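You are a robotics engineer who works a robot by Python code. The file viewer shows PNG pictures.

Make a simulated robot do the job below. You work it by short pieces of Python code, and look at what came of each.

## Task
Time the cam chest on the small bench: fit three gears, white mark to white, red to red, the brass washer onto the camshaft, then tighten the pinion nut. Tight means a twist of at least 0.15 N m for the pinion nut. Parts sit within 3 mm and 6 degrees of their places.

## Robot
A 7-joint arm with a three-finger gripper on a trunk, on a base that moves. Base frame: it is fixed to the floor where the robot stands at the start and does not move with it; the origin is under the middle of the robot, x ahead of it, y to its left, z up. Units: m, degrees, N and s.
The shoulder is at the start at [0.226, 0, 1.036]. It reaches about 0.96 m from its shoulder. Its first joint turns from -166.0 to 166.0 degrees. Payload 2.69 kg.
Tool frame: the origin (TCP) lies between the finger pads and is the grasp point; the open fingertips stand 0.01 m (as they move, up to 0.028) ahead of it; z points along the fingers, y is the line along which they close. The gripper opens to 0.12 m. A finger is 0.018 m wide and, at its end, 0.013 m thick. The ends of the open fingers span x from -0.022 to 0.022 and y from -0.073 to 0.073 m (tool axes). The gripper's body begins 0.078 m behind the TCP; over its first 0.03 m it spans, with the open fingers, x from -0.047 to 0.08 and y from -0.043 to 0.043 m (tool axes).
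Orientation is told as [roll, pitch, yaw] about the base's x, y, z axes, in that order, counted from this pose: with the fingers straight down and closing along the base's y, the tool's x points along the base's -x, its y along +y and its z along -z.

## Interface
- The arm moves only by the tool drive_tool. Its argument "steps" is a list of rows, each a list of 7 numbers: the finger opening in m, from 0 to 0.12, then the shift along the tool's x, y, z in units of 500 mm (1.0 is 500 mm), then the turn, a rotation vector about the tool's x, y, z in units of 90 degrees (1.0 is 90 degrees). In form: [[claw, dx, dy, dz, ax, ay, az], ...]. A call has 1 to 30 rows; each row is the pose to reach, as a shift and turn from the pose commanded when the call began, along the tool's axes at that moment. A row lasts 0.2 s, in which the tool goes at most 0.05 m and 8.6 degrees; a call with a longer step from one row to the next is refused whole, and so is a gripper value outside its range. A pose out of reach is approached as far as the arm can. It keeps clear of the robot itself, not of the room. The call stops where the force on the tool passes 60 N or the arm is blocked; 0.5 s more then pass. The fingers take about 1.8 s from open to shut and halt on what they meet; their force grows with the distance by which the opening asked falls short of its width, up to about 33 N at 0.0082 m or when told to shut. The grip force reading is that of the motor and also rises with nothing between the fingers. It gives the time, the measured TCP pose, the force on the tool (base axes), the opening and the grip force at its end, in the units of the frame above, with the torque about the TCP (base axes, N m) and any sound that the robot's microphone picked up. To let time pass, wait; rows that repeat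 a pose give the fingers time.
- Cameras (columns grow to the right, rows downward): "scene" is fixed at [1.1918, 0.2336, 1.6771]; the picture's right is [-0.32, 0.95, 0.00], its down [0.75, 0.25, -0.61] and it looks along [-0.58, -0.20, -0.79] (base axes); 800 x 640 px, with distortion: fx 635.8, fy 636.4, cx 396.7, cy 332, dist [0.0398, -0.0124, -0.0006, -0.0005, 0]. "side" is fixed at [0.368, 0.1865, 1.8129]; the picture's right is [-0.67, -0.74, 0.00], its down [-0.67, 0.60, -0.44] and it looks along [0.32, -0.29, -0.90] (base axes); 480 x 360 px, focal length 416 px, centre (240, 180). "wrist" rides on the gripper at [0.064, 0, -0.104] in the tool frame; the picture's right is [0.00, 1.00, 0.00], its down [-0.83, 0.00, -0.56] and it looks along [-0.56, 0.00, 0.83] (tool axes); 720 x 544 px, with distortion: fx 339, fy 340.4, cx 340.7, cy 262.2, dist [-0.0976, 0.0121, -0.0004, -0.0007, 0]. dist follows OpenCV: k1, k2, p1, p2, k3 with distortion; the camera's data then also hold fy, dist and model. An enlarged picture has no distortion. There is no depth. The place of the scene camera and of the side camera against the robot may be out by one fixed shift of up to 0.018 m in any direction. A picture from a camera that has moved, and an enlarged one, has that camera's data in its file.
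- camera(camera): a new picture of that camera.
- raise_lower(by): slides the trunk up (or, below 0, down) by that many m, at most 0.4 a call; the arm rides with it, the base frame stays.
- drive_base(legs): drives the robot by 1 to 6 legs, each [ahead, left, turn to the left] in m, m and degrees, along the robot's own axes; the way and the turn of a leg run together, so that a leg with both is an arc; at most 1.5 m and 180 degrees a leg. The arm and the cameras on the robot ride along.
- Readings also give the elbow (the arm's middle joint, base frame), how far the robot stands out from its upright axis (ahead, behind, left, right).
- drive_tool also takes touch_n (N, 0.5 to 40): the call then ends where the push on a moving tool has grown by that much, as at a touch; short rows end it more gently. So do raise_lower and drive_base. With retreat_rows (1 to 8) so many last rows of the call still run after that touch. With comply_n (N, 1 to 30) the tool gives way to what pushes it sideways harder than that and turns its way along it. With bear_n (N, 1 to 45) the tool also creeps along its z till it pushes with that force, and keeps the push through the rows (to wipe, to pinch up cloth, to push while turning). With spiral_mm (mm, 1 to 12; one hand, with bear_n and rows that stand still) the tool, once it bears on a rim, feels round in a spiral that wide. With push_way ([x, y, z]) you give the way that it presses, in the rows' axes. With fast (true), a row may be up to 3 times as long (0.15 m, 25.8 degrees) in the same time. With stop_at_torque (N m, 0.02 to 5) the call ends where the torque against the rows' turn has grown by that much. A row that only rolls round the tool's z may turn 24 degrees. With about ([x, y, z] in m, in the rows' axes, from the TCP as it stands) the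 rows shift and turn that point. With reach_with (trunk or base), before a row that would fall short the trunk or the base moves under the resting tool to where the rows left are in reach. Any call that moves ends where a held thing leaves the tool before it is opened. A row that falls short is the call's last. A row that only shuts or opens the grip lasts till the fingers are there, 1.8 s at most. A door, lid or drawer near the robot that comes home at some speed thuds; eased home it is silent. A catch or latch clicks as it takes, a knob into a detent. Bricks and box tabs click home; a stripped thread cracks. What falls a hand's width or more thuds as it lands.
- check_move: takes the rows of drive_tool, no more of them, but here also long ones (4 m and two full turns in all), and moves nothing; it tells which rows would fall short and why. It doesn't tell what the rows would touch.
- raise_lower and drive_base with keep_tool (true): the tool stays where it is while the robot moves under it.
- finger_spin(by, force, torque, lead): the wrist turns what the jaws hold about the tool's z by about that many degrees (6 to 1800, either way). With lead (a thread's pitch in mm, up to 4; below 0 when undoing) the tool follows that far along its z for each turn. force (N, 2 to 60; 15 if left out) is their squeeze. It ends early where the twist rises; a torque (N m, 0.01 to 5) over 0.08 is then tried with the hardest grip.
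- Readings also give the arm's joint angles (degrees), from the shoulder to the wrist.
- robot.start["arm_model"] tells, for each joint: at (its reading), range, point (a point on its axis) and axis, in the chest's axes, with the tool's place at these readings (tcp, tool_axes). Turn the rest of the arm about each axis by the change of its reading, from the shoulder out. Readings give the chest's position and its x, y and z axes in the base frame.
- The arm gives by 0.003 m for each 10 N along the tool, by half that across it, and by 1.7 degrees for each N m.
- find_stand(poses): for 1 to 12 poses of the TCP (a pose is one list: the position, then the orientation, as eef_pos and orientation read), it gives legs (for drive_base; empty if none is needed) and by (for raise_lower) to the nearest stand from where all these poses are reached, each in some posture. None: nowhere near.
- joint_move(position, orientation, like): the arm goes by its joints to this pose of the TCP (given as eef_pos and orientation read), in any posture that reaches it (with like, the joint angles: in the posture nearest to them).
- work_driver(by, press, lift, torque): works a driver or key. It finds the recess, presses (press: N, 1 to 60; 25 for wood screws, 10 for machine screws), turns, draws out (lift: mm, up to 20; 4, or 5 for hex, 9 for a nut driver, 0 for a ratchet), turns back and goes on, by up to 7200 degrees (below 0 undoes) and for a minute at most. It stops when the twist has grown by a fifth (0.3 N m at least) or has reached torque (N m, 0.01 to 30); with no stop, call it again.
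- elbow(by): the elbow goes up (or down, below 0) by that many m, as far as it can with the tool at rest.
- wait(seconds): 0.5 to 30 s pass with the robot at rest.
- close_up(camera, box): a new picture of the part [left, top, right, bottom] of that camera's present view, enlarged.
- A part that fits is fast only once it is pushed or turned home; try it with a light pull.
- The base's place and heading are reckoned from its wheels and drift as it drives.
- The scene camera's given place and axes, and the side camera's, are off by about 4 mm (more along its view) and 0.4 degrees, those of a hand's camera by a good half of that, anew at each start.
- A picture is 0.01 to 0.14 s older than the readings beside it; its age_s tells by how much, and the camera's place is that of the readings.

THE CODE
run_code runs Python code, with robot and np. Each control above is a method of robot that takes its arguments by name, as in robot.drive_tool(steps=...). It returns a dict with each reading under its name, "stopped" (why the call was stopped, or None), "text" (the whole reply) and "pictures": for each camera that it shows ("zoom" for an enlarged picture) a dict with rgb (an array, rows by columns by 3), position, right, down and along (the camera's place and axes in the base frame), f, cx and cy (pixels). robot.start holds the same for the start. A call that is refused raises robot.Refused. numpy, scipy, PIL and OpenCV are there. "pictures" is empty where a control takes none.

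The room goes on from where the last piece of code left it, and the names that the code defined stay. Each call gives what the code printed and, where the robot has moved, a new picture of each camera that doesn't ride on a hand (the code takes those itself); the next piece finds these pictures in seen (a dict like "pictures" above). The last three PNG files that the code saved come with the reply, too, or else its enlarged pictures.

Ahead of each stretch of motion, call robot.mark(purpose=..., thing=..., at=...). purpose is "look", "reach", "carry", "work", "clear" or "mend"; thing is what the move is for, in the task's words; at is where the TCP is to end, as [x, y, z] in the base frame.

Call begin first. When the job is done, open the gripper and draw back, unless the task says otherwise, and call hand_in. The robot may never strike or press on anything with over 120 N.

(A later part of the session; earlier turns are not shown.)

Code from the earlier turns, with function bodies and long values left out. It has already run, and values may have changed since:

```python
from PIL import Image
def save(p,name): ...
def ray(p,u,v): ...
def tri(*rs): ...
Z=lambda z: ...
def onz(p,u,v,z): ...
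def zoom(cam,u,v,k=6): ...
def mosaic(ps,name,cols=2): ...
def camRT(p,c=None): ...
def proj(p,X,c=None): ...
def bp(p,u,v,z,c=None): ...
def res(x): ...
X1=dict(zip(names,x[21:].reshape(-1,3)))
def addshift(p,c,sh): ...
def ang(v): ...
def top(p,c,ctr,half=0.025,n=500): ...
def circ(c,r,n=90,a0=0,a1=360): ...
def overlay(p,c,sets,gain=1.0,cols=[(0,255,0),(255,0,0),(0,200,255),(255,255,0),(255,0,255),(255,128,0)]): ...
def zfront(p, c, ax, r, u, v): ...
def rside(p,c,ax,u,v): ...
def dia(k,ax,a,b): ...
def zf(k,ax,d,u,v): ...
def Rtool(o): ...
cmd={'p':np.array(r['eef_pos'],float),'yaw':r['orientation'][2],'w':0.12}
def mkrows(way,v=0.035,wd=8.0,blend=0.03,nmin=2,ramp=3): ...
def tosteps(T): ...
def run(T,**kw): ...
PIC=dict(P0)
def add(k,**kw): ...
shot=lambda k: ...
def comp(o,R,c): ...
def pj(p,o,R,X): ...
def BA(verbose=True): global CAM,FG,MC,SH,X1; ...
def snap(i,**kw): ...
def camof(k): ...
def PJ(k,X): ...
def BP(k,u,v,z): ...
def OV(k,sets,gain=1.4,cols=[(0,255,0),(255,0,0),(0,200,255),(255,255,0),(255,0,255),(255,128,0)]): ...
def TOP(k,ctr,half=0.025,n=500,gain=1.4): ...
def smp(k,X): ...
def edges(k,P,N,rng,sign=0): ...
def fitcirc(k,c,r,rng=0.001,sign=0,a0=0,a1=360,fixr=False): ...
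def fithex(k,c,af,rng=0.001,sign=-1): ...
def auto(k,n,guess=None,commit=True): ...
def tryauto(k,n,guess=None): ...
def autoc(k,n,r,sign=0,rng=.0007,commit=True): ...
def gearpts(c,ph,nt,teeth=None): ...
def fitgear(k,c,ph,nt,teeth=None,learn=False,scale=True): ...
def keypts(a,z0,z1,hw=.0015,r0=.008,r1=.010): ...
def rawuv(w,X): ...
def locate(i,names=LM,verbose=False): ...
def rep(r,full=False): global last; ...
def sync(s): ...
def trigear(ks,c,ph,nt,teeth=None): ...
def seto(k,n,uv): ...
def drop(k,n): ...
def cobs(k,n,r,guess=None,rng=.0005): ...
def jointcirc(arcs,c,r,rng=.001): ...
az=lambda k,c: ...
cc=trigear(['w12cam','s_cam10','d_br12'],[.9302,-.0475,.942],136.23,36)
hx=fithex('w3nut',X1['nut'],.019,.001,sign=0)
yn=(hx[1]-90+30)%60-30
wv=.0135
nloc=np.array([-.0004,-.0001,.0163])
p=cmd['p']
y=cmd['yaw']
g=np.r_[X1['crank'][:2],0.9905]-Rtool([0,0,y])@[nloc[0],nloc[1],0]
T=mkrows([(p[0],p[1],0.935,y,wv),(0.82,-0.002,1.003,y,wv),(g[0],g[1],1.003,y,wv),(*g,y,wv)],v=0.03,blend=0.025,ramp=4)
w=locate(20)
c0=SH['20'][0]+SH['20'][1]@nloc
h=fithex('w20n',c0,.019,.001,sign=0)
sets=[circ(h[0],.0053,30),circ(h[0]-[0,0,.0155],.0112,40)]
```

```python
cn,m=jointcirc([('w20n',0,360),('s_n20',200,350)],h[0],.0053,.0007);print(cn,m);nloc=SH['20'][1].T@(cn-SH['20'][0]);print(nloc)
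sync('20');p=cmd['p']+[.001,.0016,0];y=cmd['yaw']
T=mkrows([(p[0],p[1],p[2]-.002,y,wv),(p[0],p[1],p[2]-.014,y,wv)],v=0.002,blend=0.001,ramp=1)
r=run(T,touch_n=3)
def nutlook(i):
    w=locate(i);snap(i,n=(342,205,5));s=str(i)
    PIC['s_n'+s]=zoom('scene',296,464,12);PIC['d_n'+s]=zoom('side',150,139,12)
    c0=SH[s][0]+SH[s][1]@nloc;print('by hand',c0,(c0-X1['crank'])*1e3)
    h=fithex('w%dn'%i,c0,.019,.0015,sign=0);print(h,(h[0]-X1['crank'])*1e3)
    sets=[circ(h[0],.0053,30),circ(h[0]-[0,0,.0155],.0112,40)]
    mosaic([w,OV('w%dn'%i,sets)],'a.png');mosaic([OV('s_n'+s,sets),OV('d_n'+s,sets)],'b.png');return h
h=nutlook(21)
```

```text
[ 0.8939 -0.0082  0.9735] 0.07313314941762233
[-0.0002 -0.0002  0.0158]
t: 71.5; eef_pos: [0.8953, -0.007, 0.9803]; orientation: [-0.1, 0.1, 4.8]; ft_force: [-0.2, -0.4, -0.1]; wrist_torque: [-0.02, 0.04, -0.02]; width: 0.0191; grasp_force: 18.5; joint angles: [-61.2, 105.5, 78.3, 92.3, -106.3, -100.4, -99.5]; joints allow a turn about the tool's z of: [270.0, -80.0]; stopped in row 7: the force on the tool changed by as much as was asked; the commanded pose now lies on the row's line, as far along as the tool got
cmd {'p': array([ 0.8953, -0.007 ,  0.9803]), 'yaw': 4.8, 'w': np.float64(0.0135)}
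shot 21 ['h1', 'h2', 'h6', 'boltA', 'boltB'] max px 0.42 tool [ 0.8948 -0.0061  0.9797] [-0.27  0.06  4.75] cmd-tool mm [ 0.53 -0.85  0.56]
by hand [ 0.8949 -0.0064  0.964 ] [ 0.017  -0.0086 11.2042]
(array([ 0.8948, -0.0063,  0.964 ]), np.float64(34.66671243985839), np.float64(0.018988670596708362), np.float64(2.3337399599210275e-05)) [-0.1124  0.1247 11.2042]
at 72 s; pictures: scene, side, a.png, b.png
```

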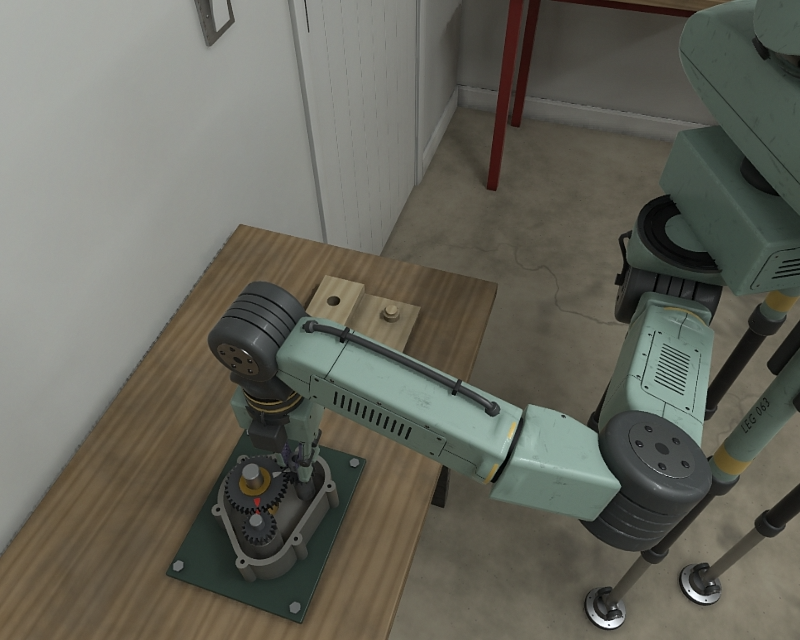

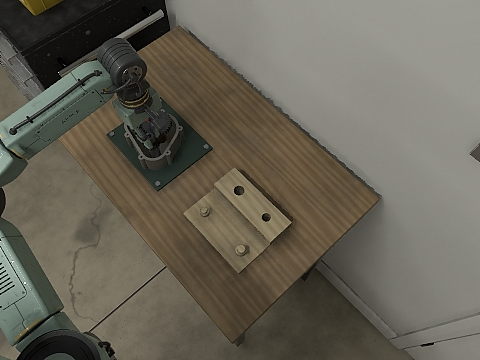

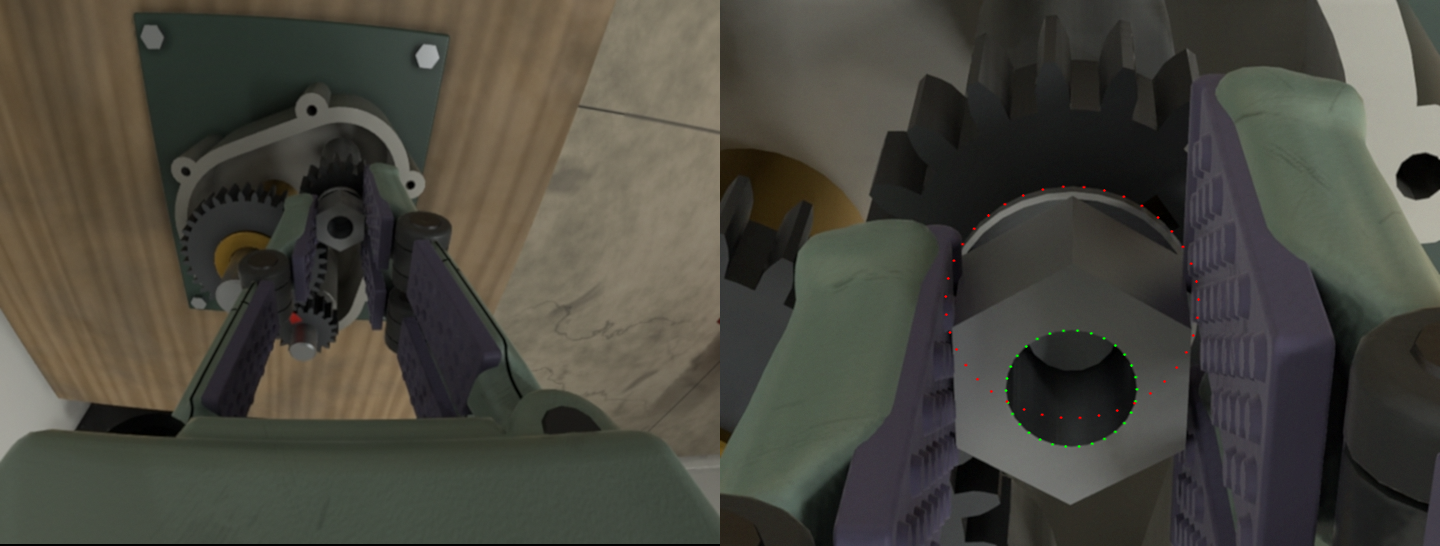

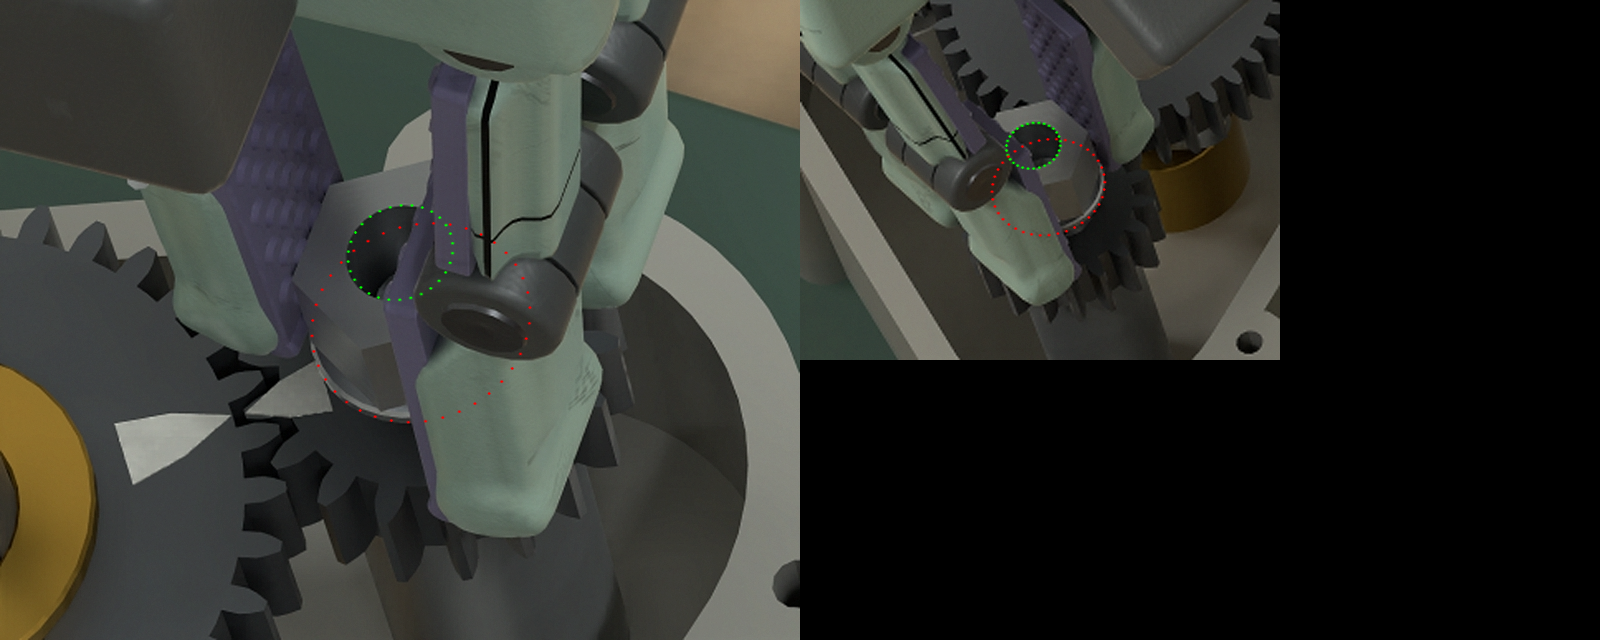

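```python
sync('21');p=cmd['p'];y=cmd['yaw']
robot.mark(purpose='work',thing='pinion nut',at=[p[0],p[1],.9738])
A=np.cumsum([8,16,22,22,22,22,22,22,22,22,20,13,7]);print(A[-1])
r=run([[*p,y-a,wv] for a in A],bear_n=3,stop_at_torque=0.15)
h=nutlook(22)
```

```text
240
t: 74.8; eef_pos: [0.8943, -0.0066, 0.9793]; orientation: [0.0, 0.2, 124.3]; ft_force: [2.1, -2.8, 2.1]; wrist_torque: [-0.13, -0.03, 0.02]; width: 0.0191; grasp_force: 18.4; joint angles: [-55.9, 90.2, 63.5, 92.3, -91.3, -116.2, 138.3]; joints allow a turn about the tool's z of: [30.0, -310.0]
cmd {'p': array([ 0.8943, -0.0066,  0.9793]), 'yaw': -235.7, 'w': np.float64(0.0135)}
shot 22 ['boltA', 'boltC'] max px 0.19 tool [ 0.8954 -0.0063  0.9788] [  0.27   0.15 124.38] cmd-tool mm [-1.12 -0.32  0.47]
by hand [ 0.8955 -0.0061  0.963 ] [ 0.5633  0.323  10.2942]
(array([ 0.8954, -0.0063,  0.963 ]), np.float64(34.465833209675), np.float64(0.01903105832134874), np.float64(1.83903796819159e-05)) [ 0.4766  0.0782 10.2942]
at 75 s; pictures: scene, side, a.png, b.png
```

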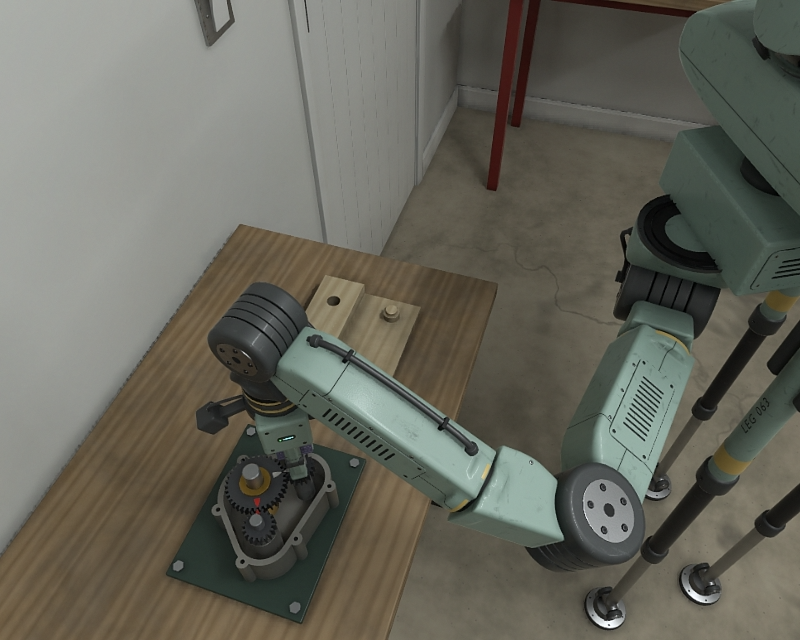

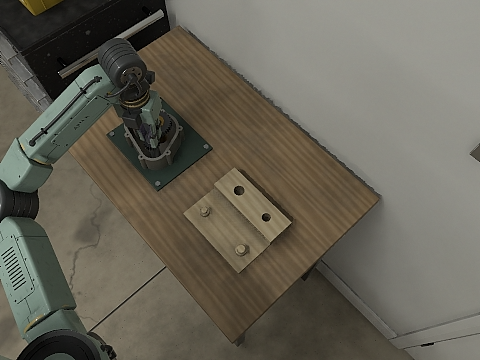

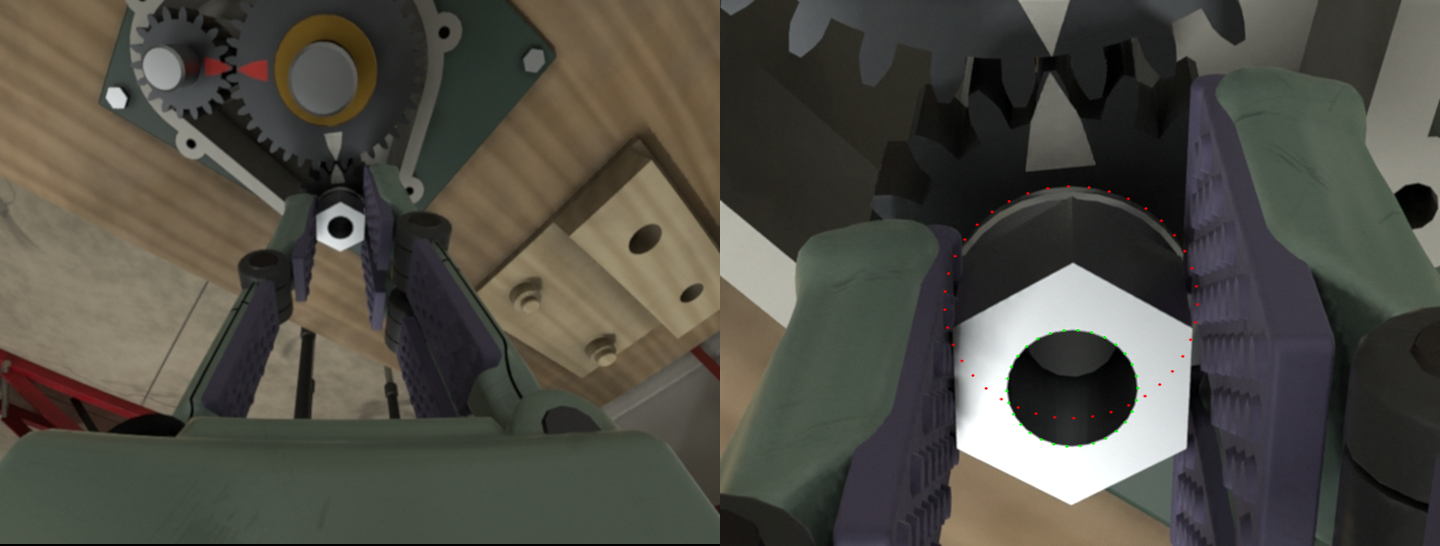

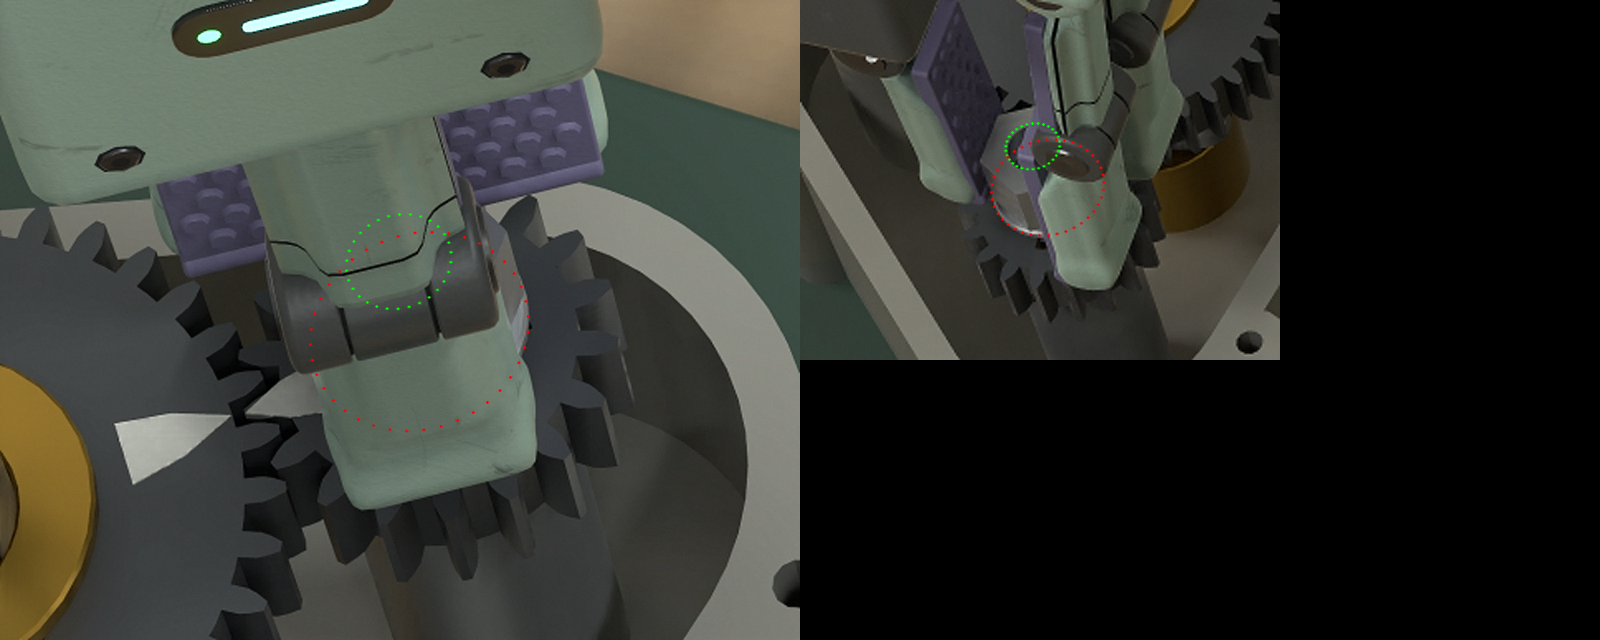

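```python
def prof(total,vmax=23.5,ramp=2):
    for n in range(1,31):
        k=np.arange(n);sp=np.minimum(1,np.minimum(k+1,n-k)/ramp)
        if sp.sum()*vmax>=total: break
    return np.cumsum(sp)/sp.sum()*total
def back(a,d=(0,0,0),grip=None):
    p=cmd['p'].copy();y=cmd['yaw'];A=prof(a);d=np.array(d)
    return run([[*p,y,.029]]+[[*(p+d*t/a),y+t,.029] for t in A]+[[*(p+d),y+a,.029],[*(p+d),y+a,wv if grip is None else grip]])
def turn(a,vmax=23.5,tq=.12):
    p=cmd['p'].copy();y=cmd['yaw']
    return run([[p[0],p[1],p[2]-.0015*t/360,y-t,cmd['w']] for t in prof(a,vmax)],stop_at_torque=tq)
sync('22')
robot.mark(purpose='work',thing='pinion nut',at=[.8949,-.0064,.9738])
r=back(300,(0,0,.0008))
w=locate(23)
if not r['stopped']: r=turn(300)
h=nutlook(24)
```

```text
t: 80.1; eef_pos: [0.8949, -0.006, 0.9792]; orientation: [0.1, 0.0, 64.6]; ft_force: [2.6, 0.2, -0.7]; mean force: [1.24, -0.55, -0.14]; wrist_torque: [0.02, -0.04, -0.02]; width: 0.0191; grasp_force: 19.5; joint angles: [-62.2, 112.9, 85.4, 92.2, -113.1, -93.5, -156.7]; joints allow a turn about the tool's z of: [330.0, -20.0]
cmd {'p': array([ 0.8954, -0.0063,  0.9796]), 'yaw': np.float64(64.38318830145204), 'w': np.float64(0.0135)}
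shot 23 ['h1', 'h5', 'h6', 'boltB', 'boltC'] max px 0.4 tool [ 0.8954 -0.0055  0.9789] [ 0.13 -0.04 64.54] cmd-tool mm [ 0.06 -0.76  0.7 ]
t: 83.3; eef_pos: [0.894, -0.0066, 0.9786]; orientation: [0.1, -0.2, 124.4]; ft_force: [-2.9, 0.0, 0.2]; wrist_torque: [0.03, -0.03, 0.03]; width: 0.0191; grasp_force: 18.9; joint angles: [-60.9, 104.4, 77.7, 92.2, -105.4, -101.4, 140.6]; joints allow a turn about the tool's z of: [30.0, -320.0]
cmd {'p': array([ 0.8954, -0.0063,  0.9784]), 'yaw': np.float64(-235.61681169854796), 'w': np.float64(0.0135)}
shot 24 ['h1', 'h3', 'h6', 'boltA', 'boltC'] max px 0.56 tool [ 0.8945 -0.0056  0.9776] [  0.11  -0.23 124.45] cmd-tool mm [ 0.91 -0.68  0.78]
by hand [ 0.8945 -0.0053  0.9618] [-0.372   1.113   9.0633]
(array([ 0.8951, -0.0064,  0.9618]), np.float64(34.57442507977646), np.float64(0.018994861542142045), np.float64(4.7161490297501226e-05)) [ 0.1403 -0.0028  9.0633]
at 83 s; pictures: scene, side, a.png, b.png
```

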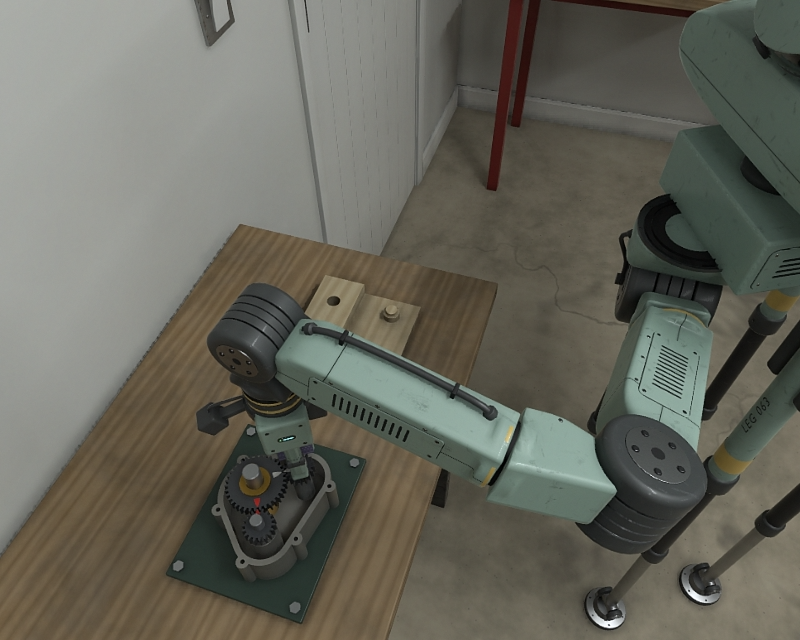

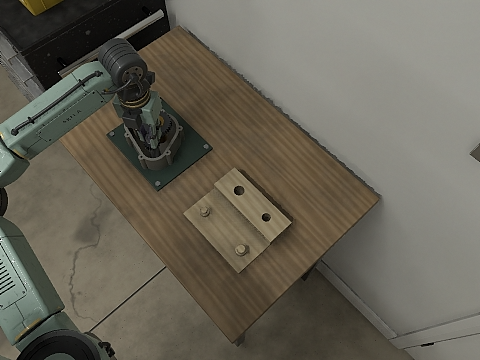

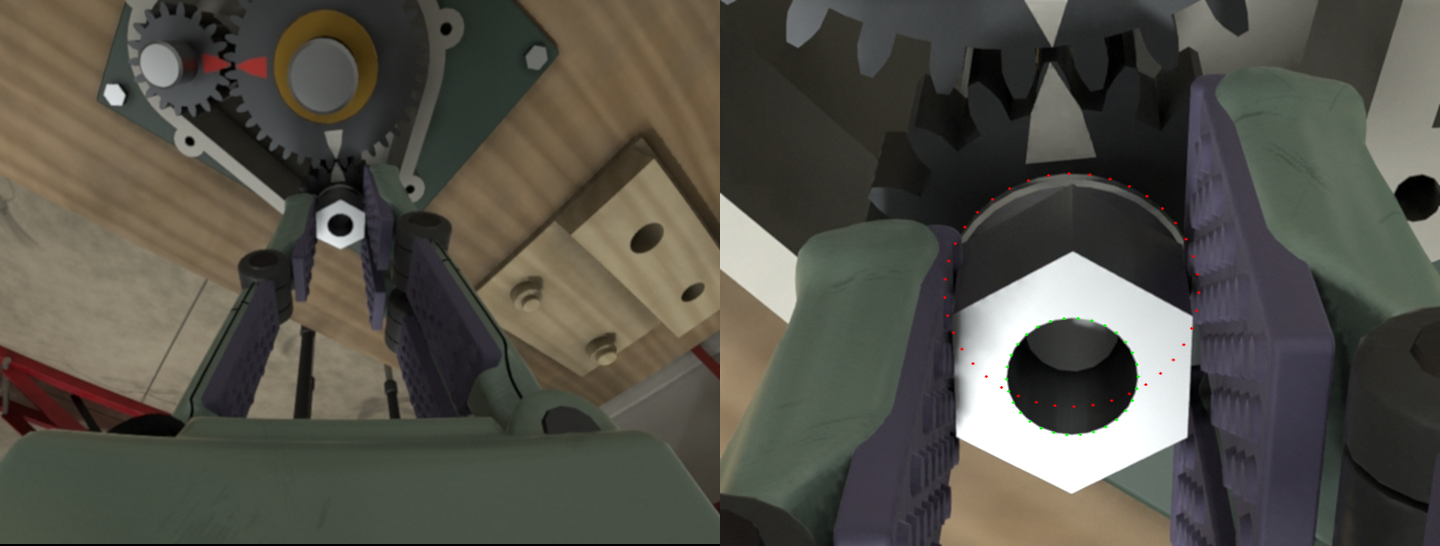

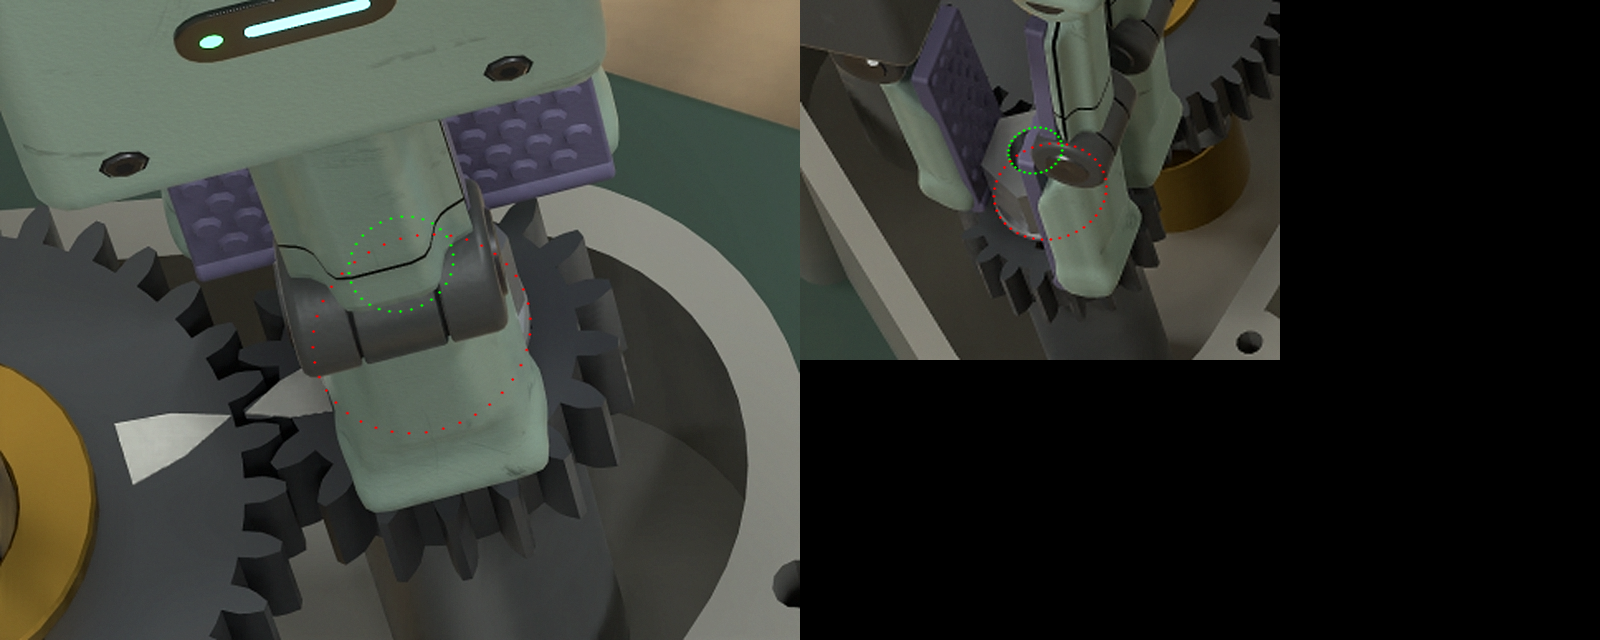

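```python
r=back(300,(-.0004,-.0006,0))
w=locate(25)
if not r['stopped']: r=turn(300)
if not r['stopped']:
    e=(X1['crank']-SH['25'][0])[:2];print(e);e=np.clip(e*.7,-.001,.001)
    r=back(300,(*e,0));w=locate(26)
    if not r['stopped']: r=turn(300)
h=nutlook(27)
```

```text
t: 87.9; eef_pos: [0.8947, -0.0063, 0.977]; orientation: [0.2, -0.2, 64.8]; ft_force: [0.2, 1.5, 0.0]; mean force: [0.23, 0.06, 0.06]; wrist_torque: [-0.04, -0.02, 0.01]; width: 0.0191; grasp_force: 19.3; joint angles: [-61.9, 112.4, 85.1, 92.1, -112.7, -93.8, -157.2]; joints allow a turn about the tool's z of: [330.0, -20.0]
cmd {'p': array([ 0.895 , -0.0069,  0.9784]), 'yaw': np.float64(64.38318830145204), 'w': np.float64(0.0135)}
shot 25 ['h1', 'h5', 'h6', 'boltB', 'boltC'] max px 0.28 tool [ 0.8947 -0.0069  0.9773] [ 0.13 -0.05 64.75] cmd-tool mm [0.33 0.01 1.13]
t: 91.1; eef_pos: [0.8952, -0.0076, 0.9746]; orientation: [-0.2, 0.2, 124.4]; ft_force: [2.8, 2.0, -0.3]; wrist_torque: [-0.02, -0.03, 0.01]; width: 0.0191; grasp_force: 19.5; joint angles: [-60.8, 104.2, 77.4, 92.4, -104.7, -101.5, 140.4]; joints allow a turn about the tool's z of: [30.0, -320.0]
cmd {'p': array([ 0.895 , -0.0069,  0.9771]), 'yaw': np.float64(-235.61681169854796), 'w': np.float64(0.0135)}
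[0.0002 0.0005]
t: 95.6; eef_pos: [0.8953, -0.0065, 0.9756]; orientation: [0.0, 0.0, 64.7]; ft_force: [2.4, -0.2, 0.7]; mean force: [0.85, -0.05, -0.03]; wrist_torque: [-0.03, 0.03, -0.03]; width: 0.0191; grasp_force: 19.1; joint angles: [-62.1, 111.9, 84.7, 92.3, -112.1, -94.2, -157.4]; joints allow a turn about the tool's z of: [330.0, -20.0]
cmd {'p': array([ 0.8952, -0.0066,  0.9771]), 'yaw': np.float64(64.38318830145204), 'w': np.float64(0.0135)}
shot 26 ['h1', 'h5', 'h6', 'boltB', 'boltC'] max px 0.37 tool [ 0.895  -0.0059  0.9759] [ 0.02 -0.08 64.79] cmd-tool mm [ 0.14 -0.64  1.22]
t: 98.8; eef_pos: [0.8939, -0.006, 0.9749]; orientation: [-0.2, 0.2, 124.6]; ft_force: [1.0, 1.6, -0.5]; wrist_torque: [0.0, 0.03, 0.01]; width: 0.0191; grasp_force: 19.7; joint angles: [-60.8, 103.6, 77.1, 92.6, -104.4, -101.9, 140.0]; joints allow a turn about the tool's z of: [30.0, -320.0]
cmd {'p': array([ 0.8952, -0.0066,  0.9759]), 'yaw': np.float64(-235.61681169854796), 'w': np.float64(0.0135)}
shot 27 ['h1', 'h3', 'h6', 'boltA', 'boltC'] max px 0.4 tool [ 0.8946 -0.0059  0.9747] [ -0.02   0.09 124.71] cmd-tool mm [ 0.54 -0.62  1.2 ]
by hand [ 0.8948 -0.0057  0.9589] [-0.164   0.7315  6.1437]
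(array([ 0.8949, -0.0063,  0.9589]), np.float64(34.858803740455535), np.float64(0.01905999182225075), np.float64(6.270906888695315e-05)) [0.001  0.1585 6.1437]
at 99 s; pictures: scene, side, a.png, b.png
```

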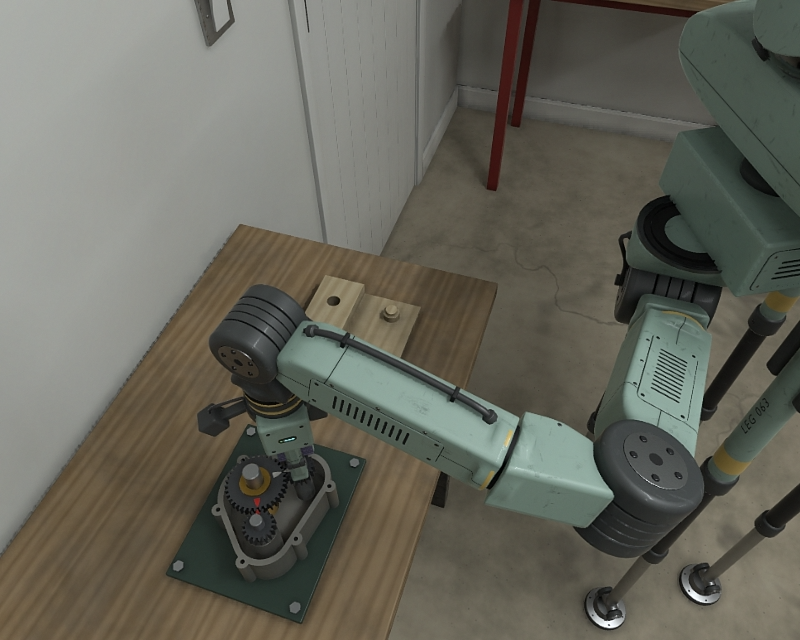

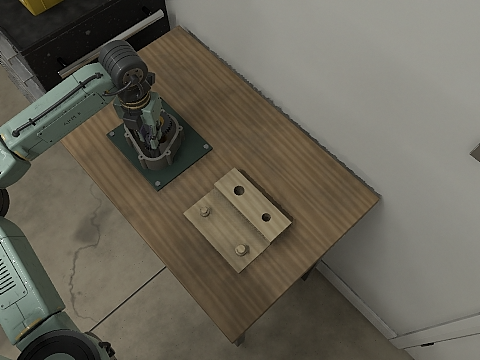

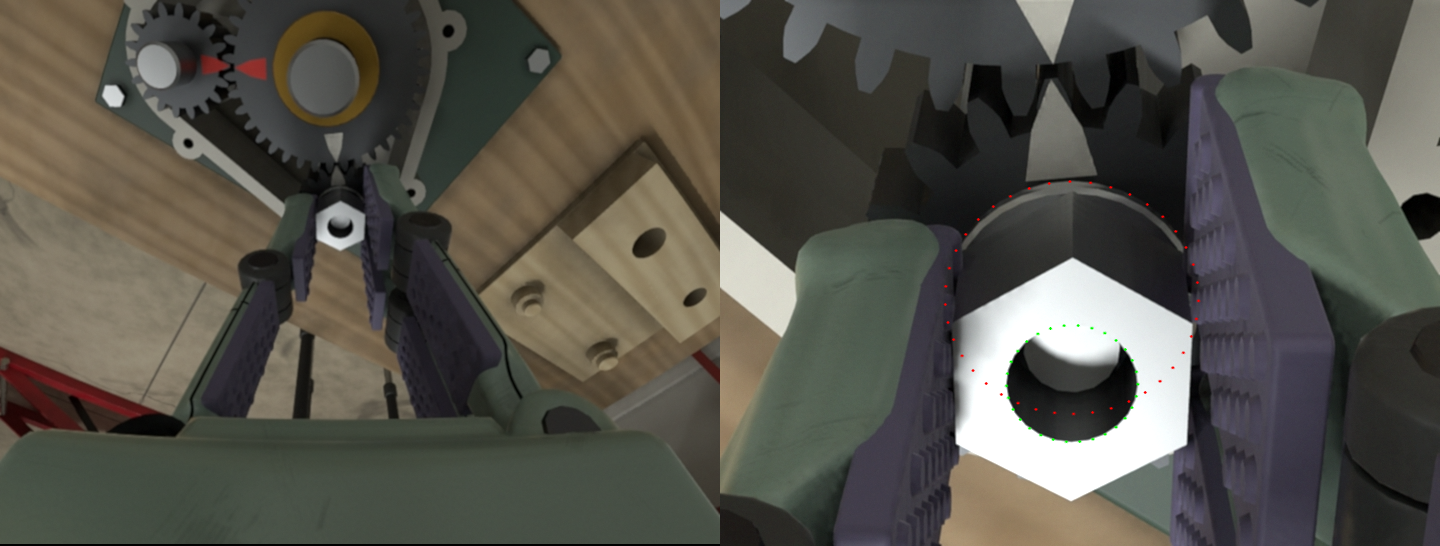

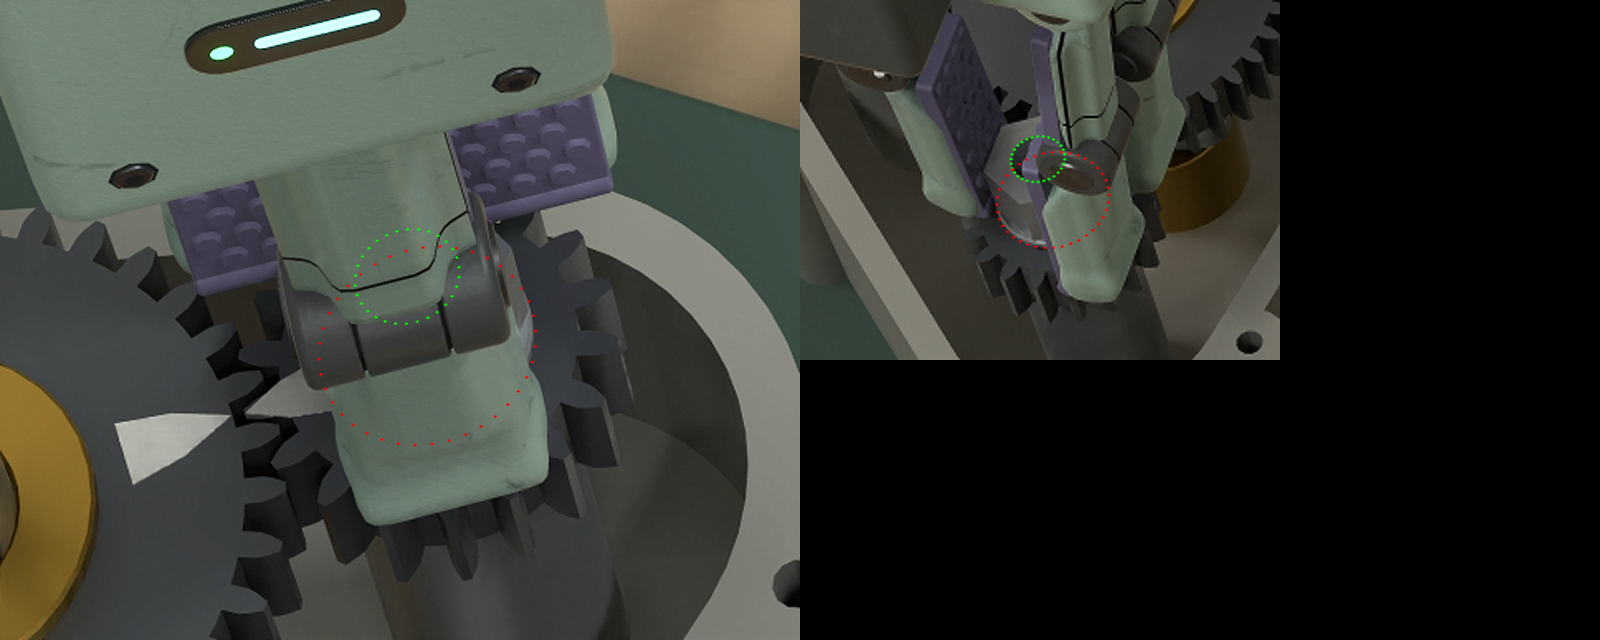

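```python
r=back(300,(0,-.0002,.0004));w=locate(28)
p=cmd['p'].copy();y=cmd['yaw']
A=np.cumsum([11,22,22,22,22,20,16,12,9]+[6.8]*21);print(A[-1],len(A))
r=run([[p[0],p[1],p[2]-.0015*t/360,y-t,cmd['w']] for t in A],stop_at_torque=0.12)
h=nutlook(29)
```

```text
t: 103.5; eef_pos: [0.8943, -0.0082, 0.9757]; orientation: [0.1, 0.0, 64.6]; ft_force: [1.0, -0.4, 0.3]; mean force: [0.53, -0.36, -0.19]; wrist_torque: [0.0, -0.03, 0.03]; width: 0.0191; grasp_force: 19.1; joint angles: [-62.2, 113.7, 86.6, 92.4, -113.9, -92.2, -156.6]; joints allow a turn about the tool's z of: [330.0, -20.0]
cmd {'p': array([ 0.8952, -0.0068,  0.9763]), 'yaw': np.float64(64.38318830145204), 'w': np.float64(0.0135)}
shot 28 ['h1', 'h6', 'boltB'] max px 0.47 tool [ 0.8946 -0.0068  0.9757] [ 0.04  0.02 64.63] cmd-tool mm [0.55 0.07 0.56]
298.80000000000024 30
t: 110.1; eef_pos: [0.8948, -0.0071, 0.9732]; orientation: [0.0, 0.3, 125.5]; ft_force: [5.2, -2.0, 0.1]; wrist_torque: [-0.02, -0.22, 0.06]; width: 0.0191; grasp_force: 18.9; joint angles: [-60.6, 102.1, 75.9, 92.8, -102.9, -102.9, 138.7]; joints allow a turn about the tool's z of: [30.0, -320.0]
cmd {'p': array([ 0.8952, -0.0068,  0.975 ]), 'yaw': np.float64(-234.4168116985482), 'w': np.float64(0.0135)}
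shot 29 ['h3', 'h6', 'boltA', 'boltC'] max px 0.34 tool [ 0.8951 -0.0065  0.9743] [  0.     0.35 125.51] cmd-tool mm [ 0.11 -0.21  0.72]
by hand [ 0.8952 -0.0064  0.9585] [0.2983 0.0559 5.7767]
(array([ 0.8952, -0.0066,  0.9585]), np.float64(35.784550297814825), np.float64(0.018899301673289164), np.float64(8.620304191533736e-05)) [ 0.2566 -0.2025  5.7767]
at 110 s; pictures: scene, side, a.png, b.png
```

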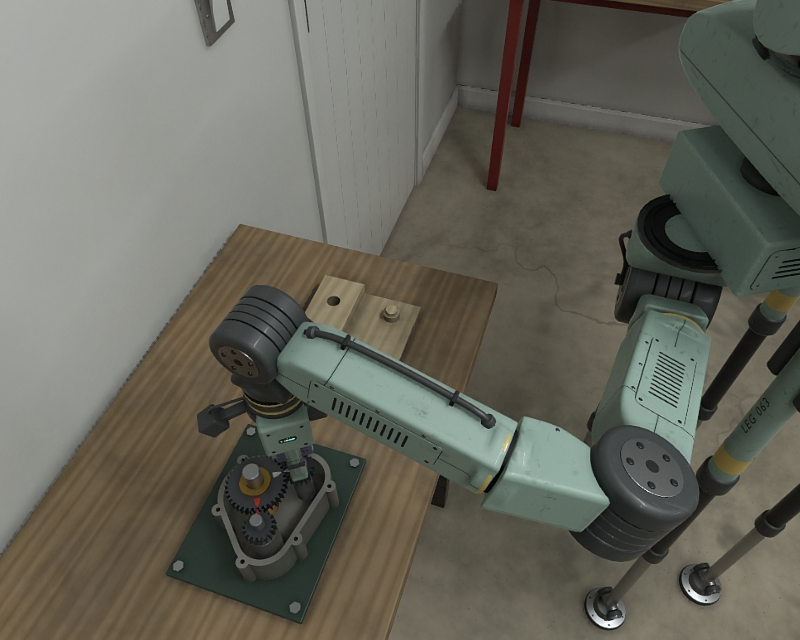

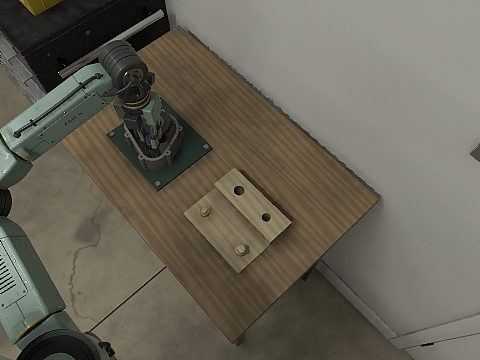

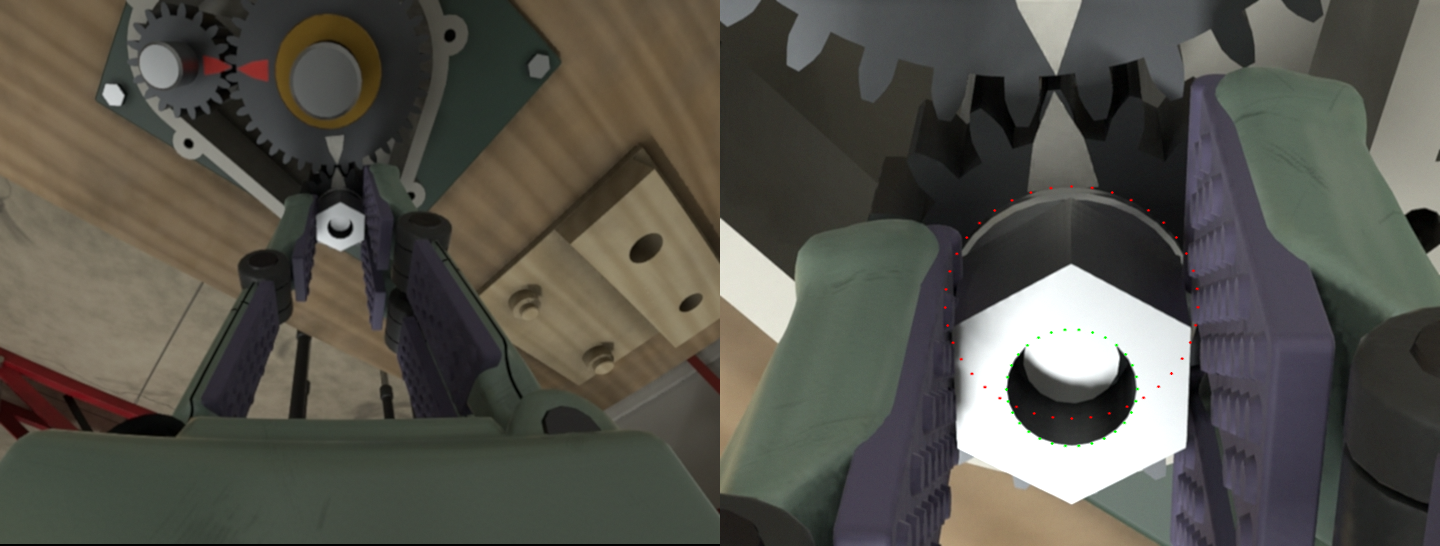

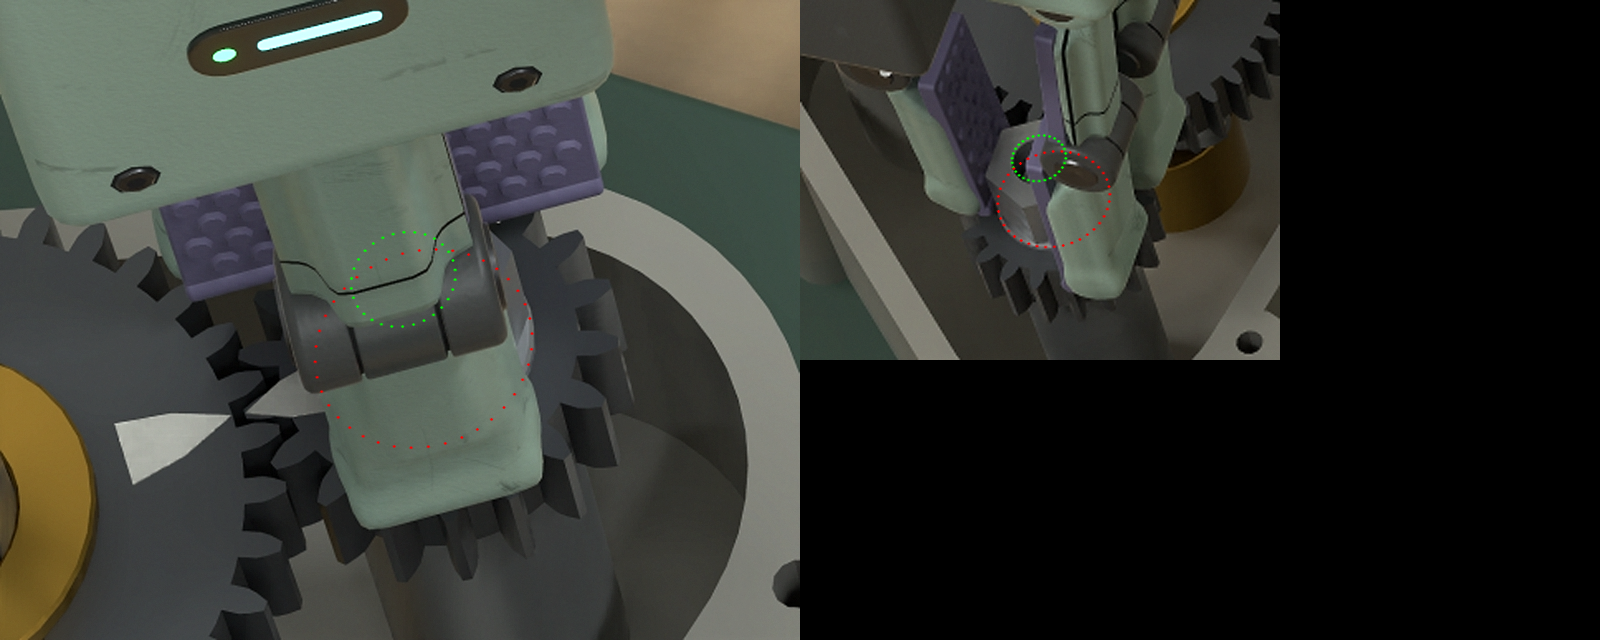

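```python
p=cmd['p'].copy();y=cmd['yaw']
A=np.arange(1,14)*2.0
r=run([[*p,y,.009]]+[[p[0],p[1],p[2]-.0015*t/360,y-t,.009] for t in A],stop_at_torque=0.24)
h=nutlook(30)
```

```text
t: 113.9; eef_pos: [0.8947, -0.0072, 0.9731]; orientation: [-0.1, 0.1, 109.4]; ft_force: [0.0, 0.2, 1.3]; wrist_torque: [-0.05, -0.01, -0.04]; width: 0.0191; grasp_force: 32.9; joint angles: [-60.1, 100.9, 74.9, 92.6, -101.8, -104.3, 154.6]; joints allow a turn about the tool's z of: [10.0, -330.0]; stopped in row 10: the torque grew by the amount asked; the commanded pose is now the measured one
cmd {'p': array([ 0.8947, -0.0072,  0.9731]), 'yaw': -250.6, 'w': np.float64(0.009)}
shot 30 ['h1', 'h3', 'h4', 'boltC'] max px 0.15 tool [ 0.895  -0.0067  0.9744] [ -0.07   0.13 109.41] cmd-tool mm [-0.29 -0.54 -1.26]
by hand [ 0.8952 -0.0065  0.9586] [ 0.2579 -0.0354  5.8239]
(array([ 0.8951, -0.0067,  0.9586]), np.float64(20.556497743796992), np.float64(0.018917743034359766), np.float64(5.103900245470671e-05)) [ 0.1601 -0.2843  5.8239]
at 114 s; pictures: scene, side, a.png, b.png
```

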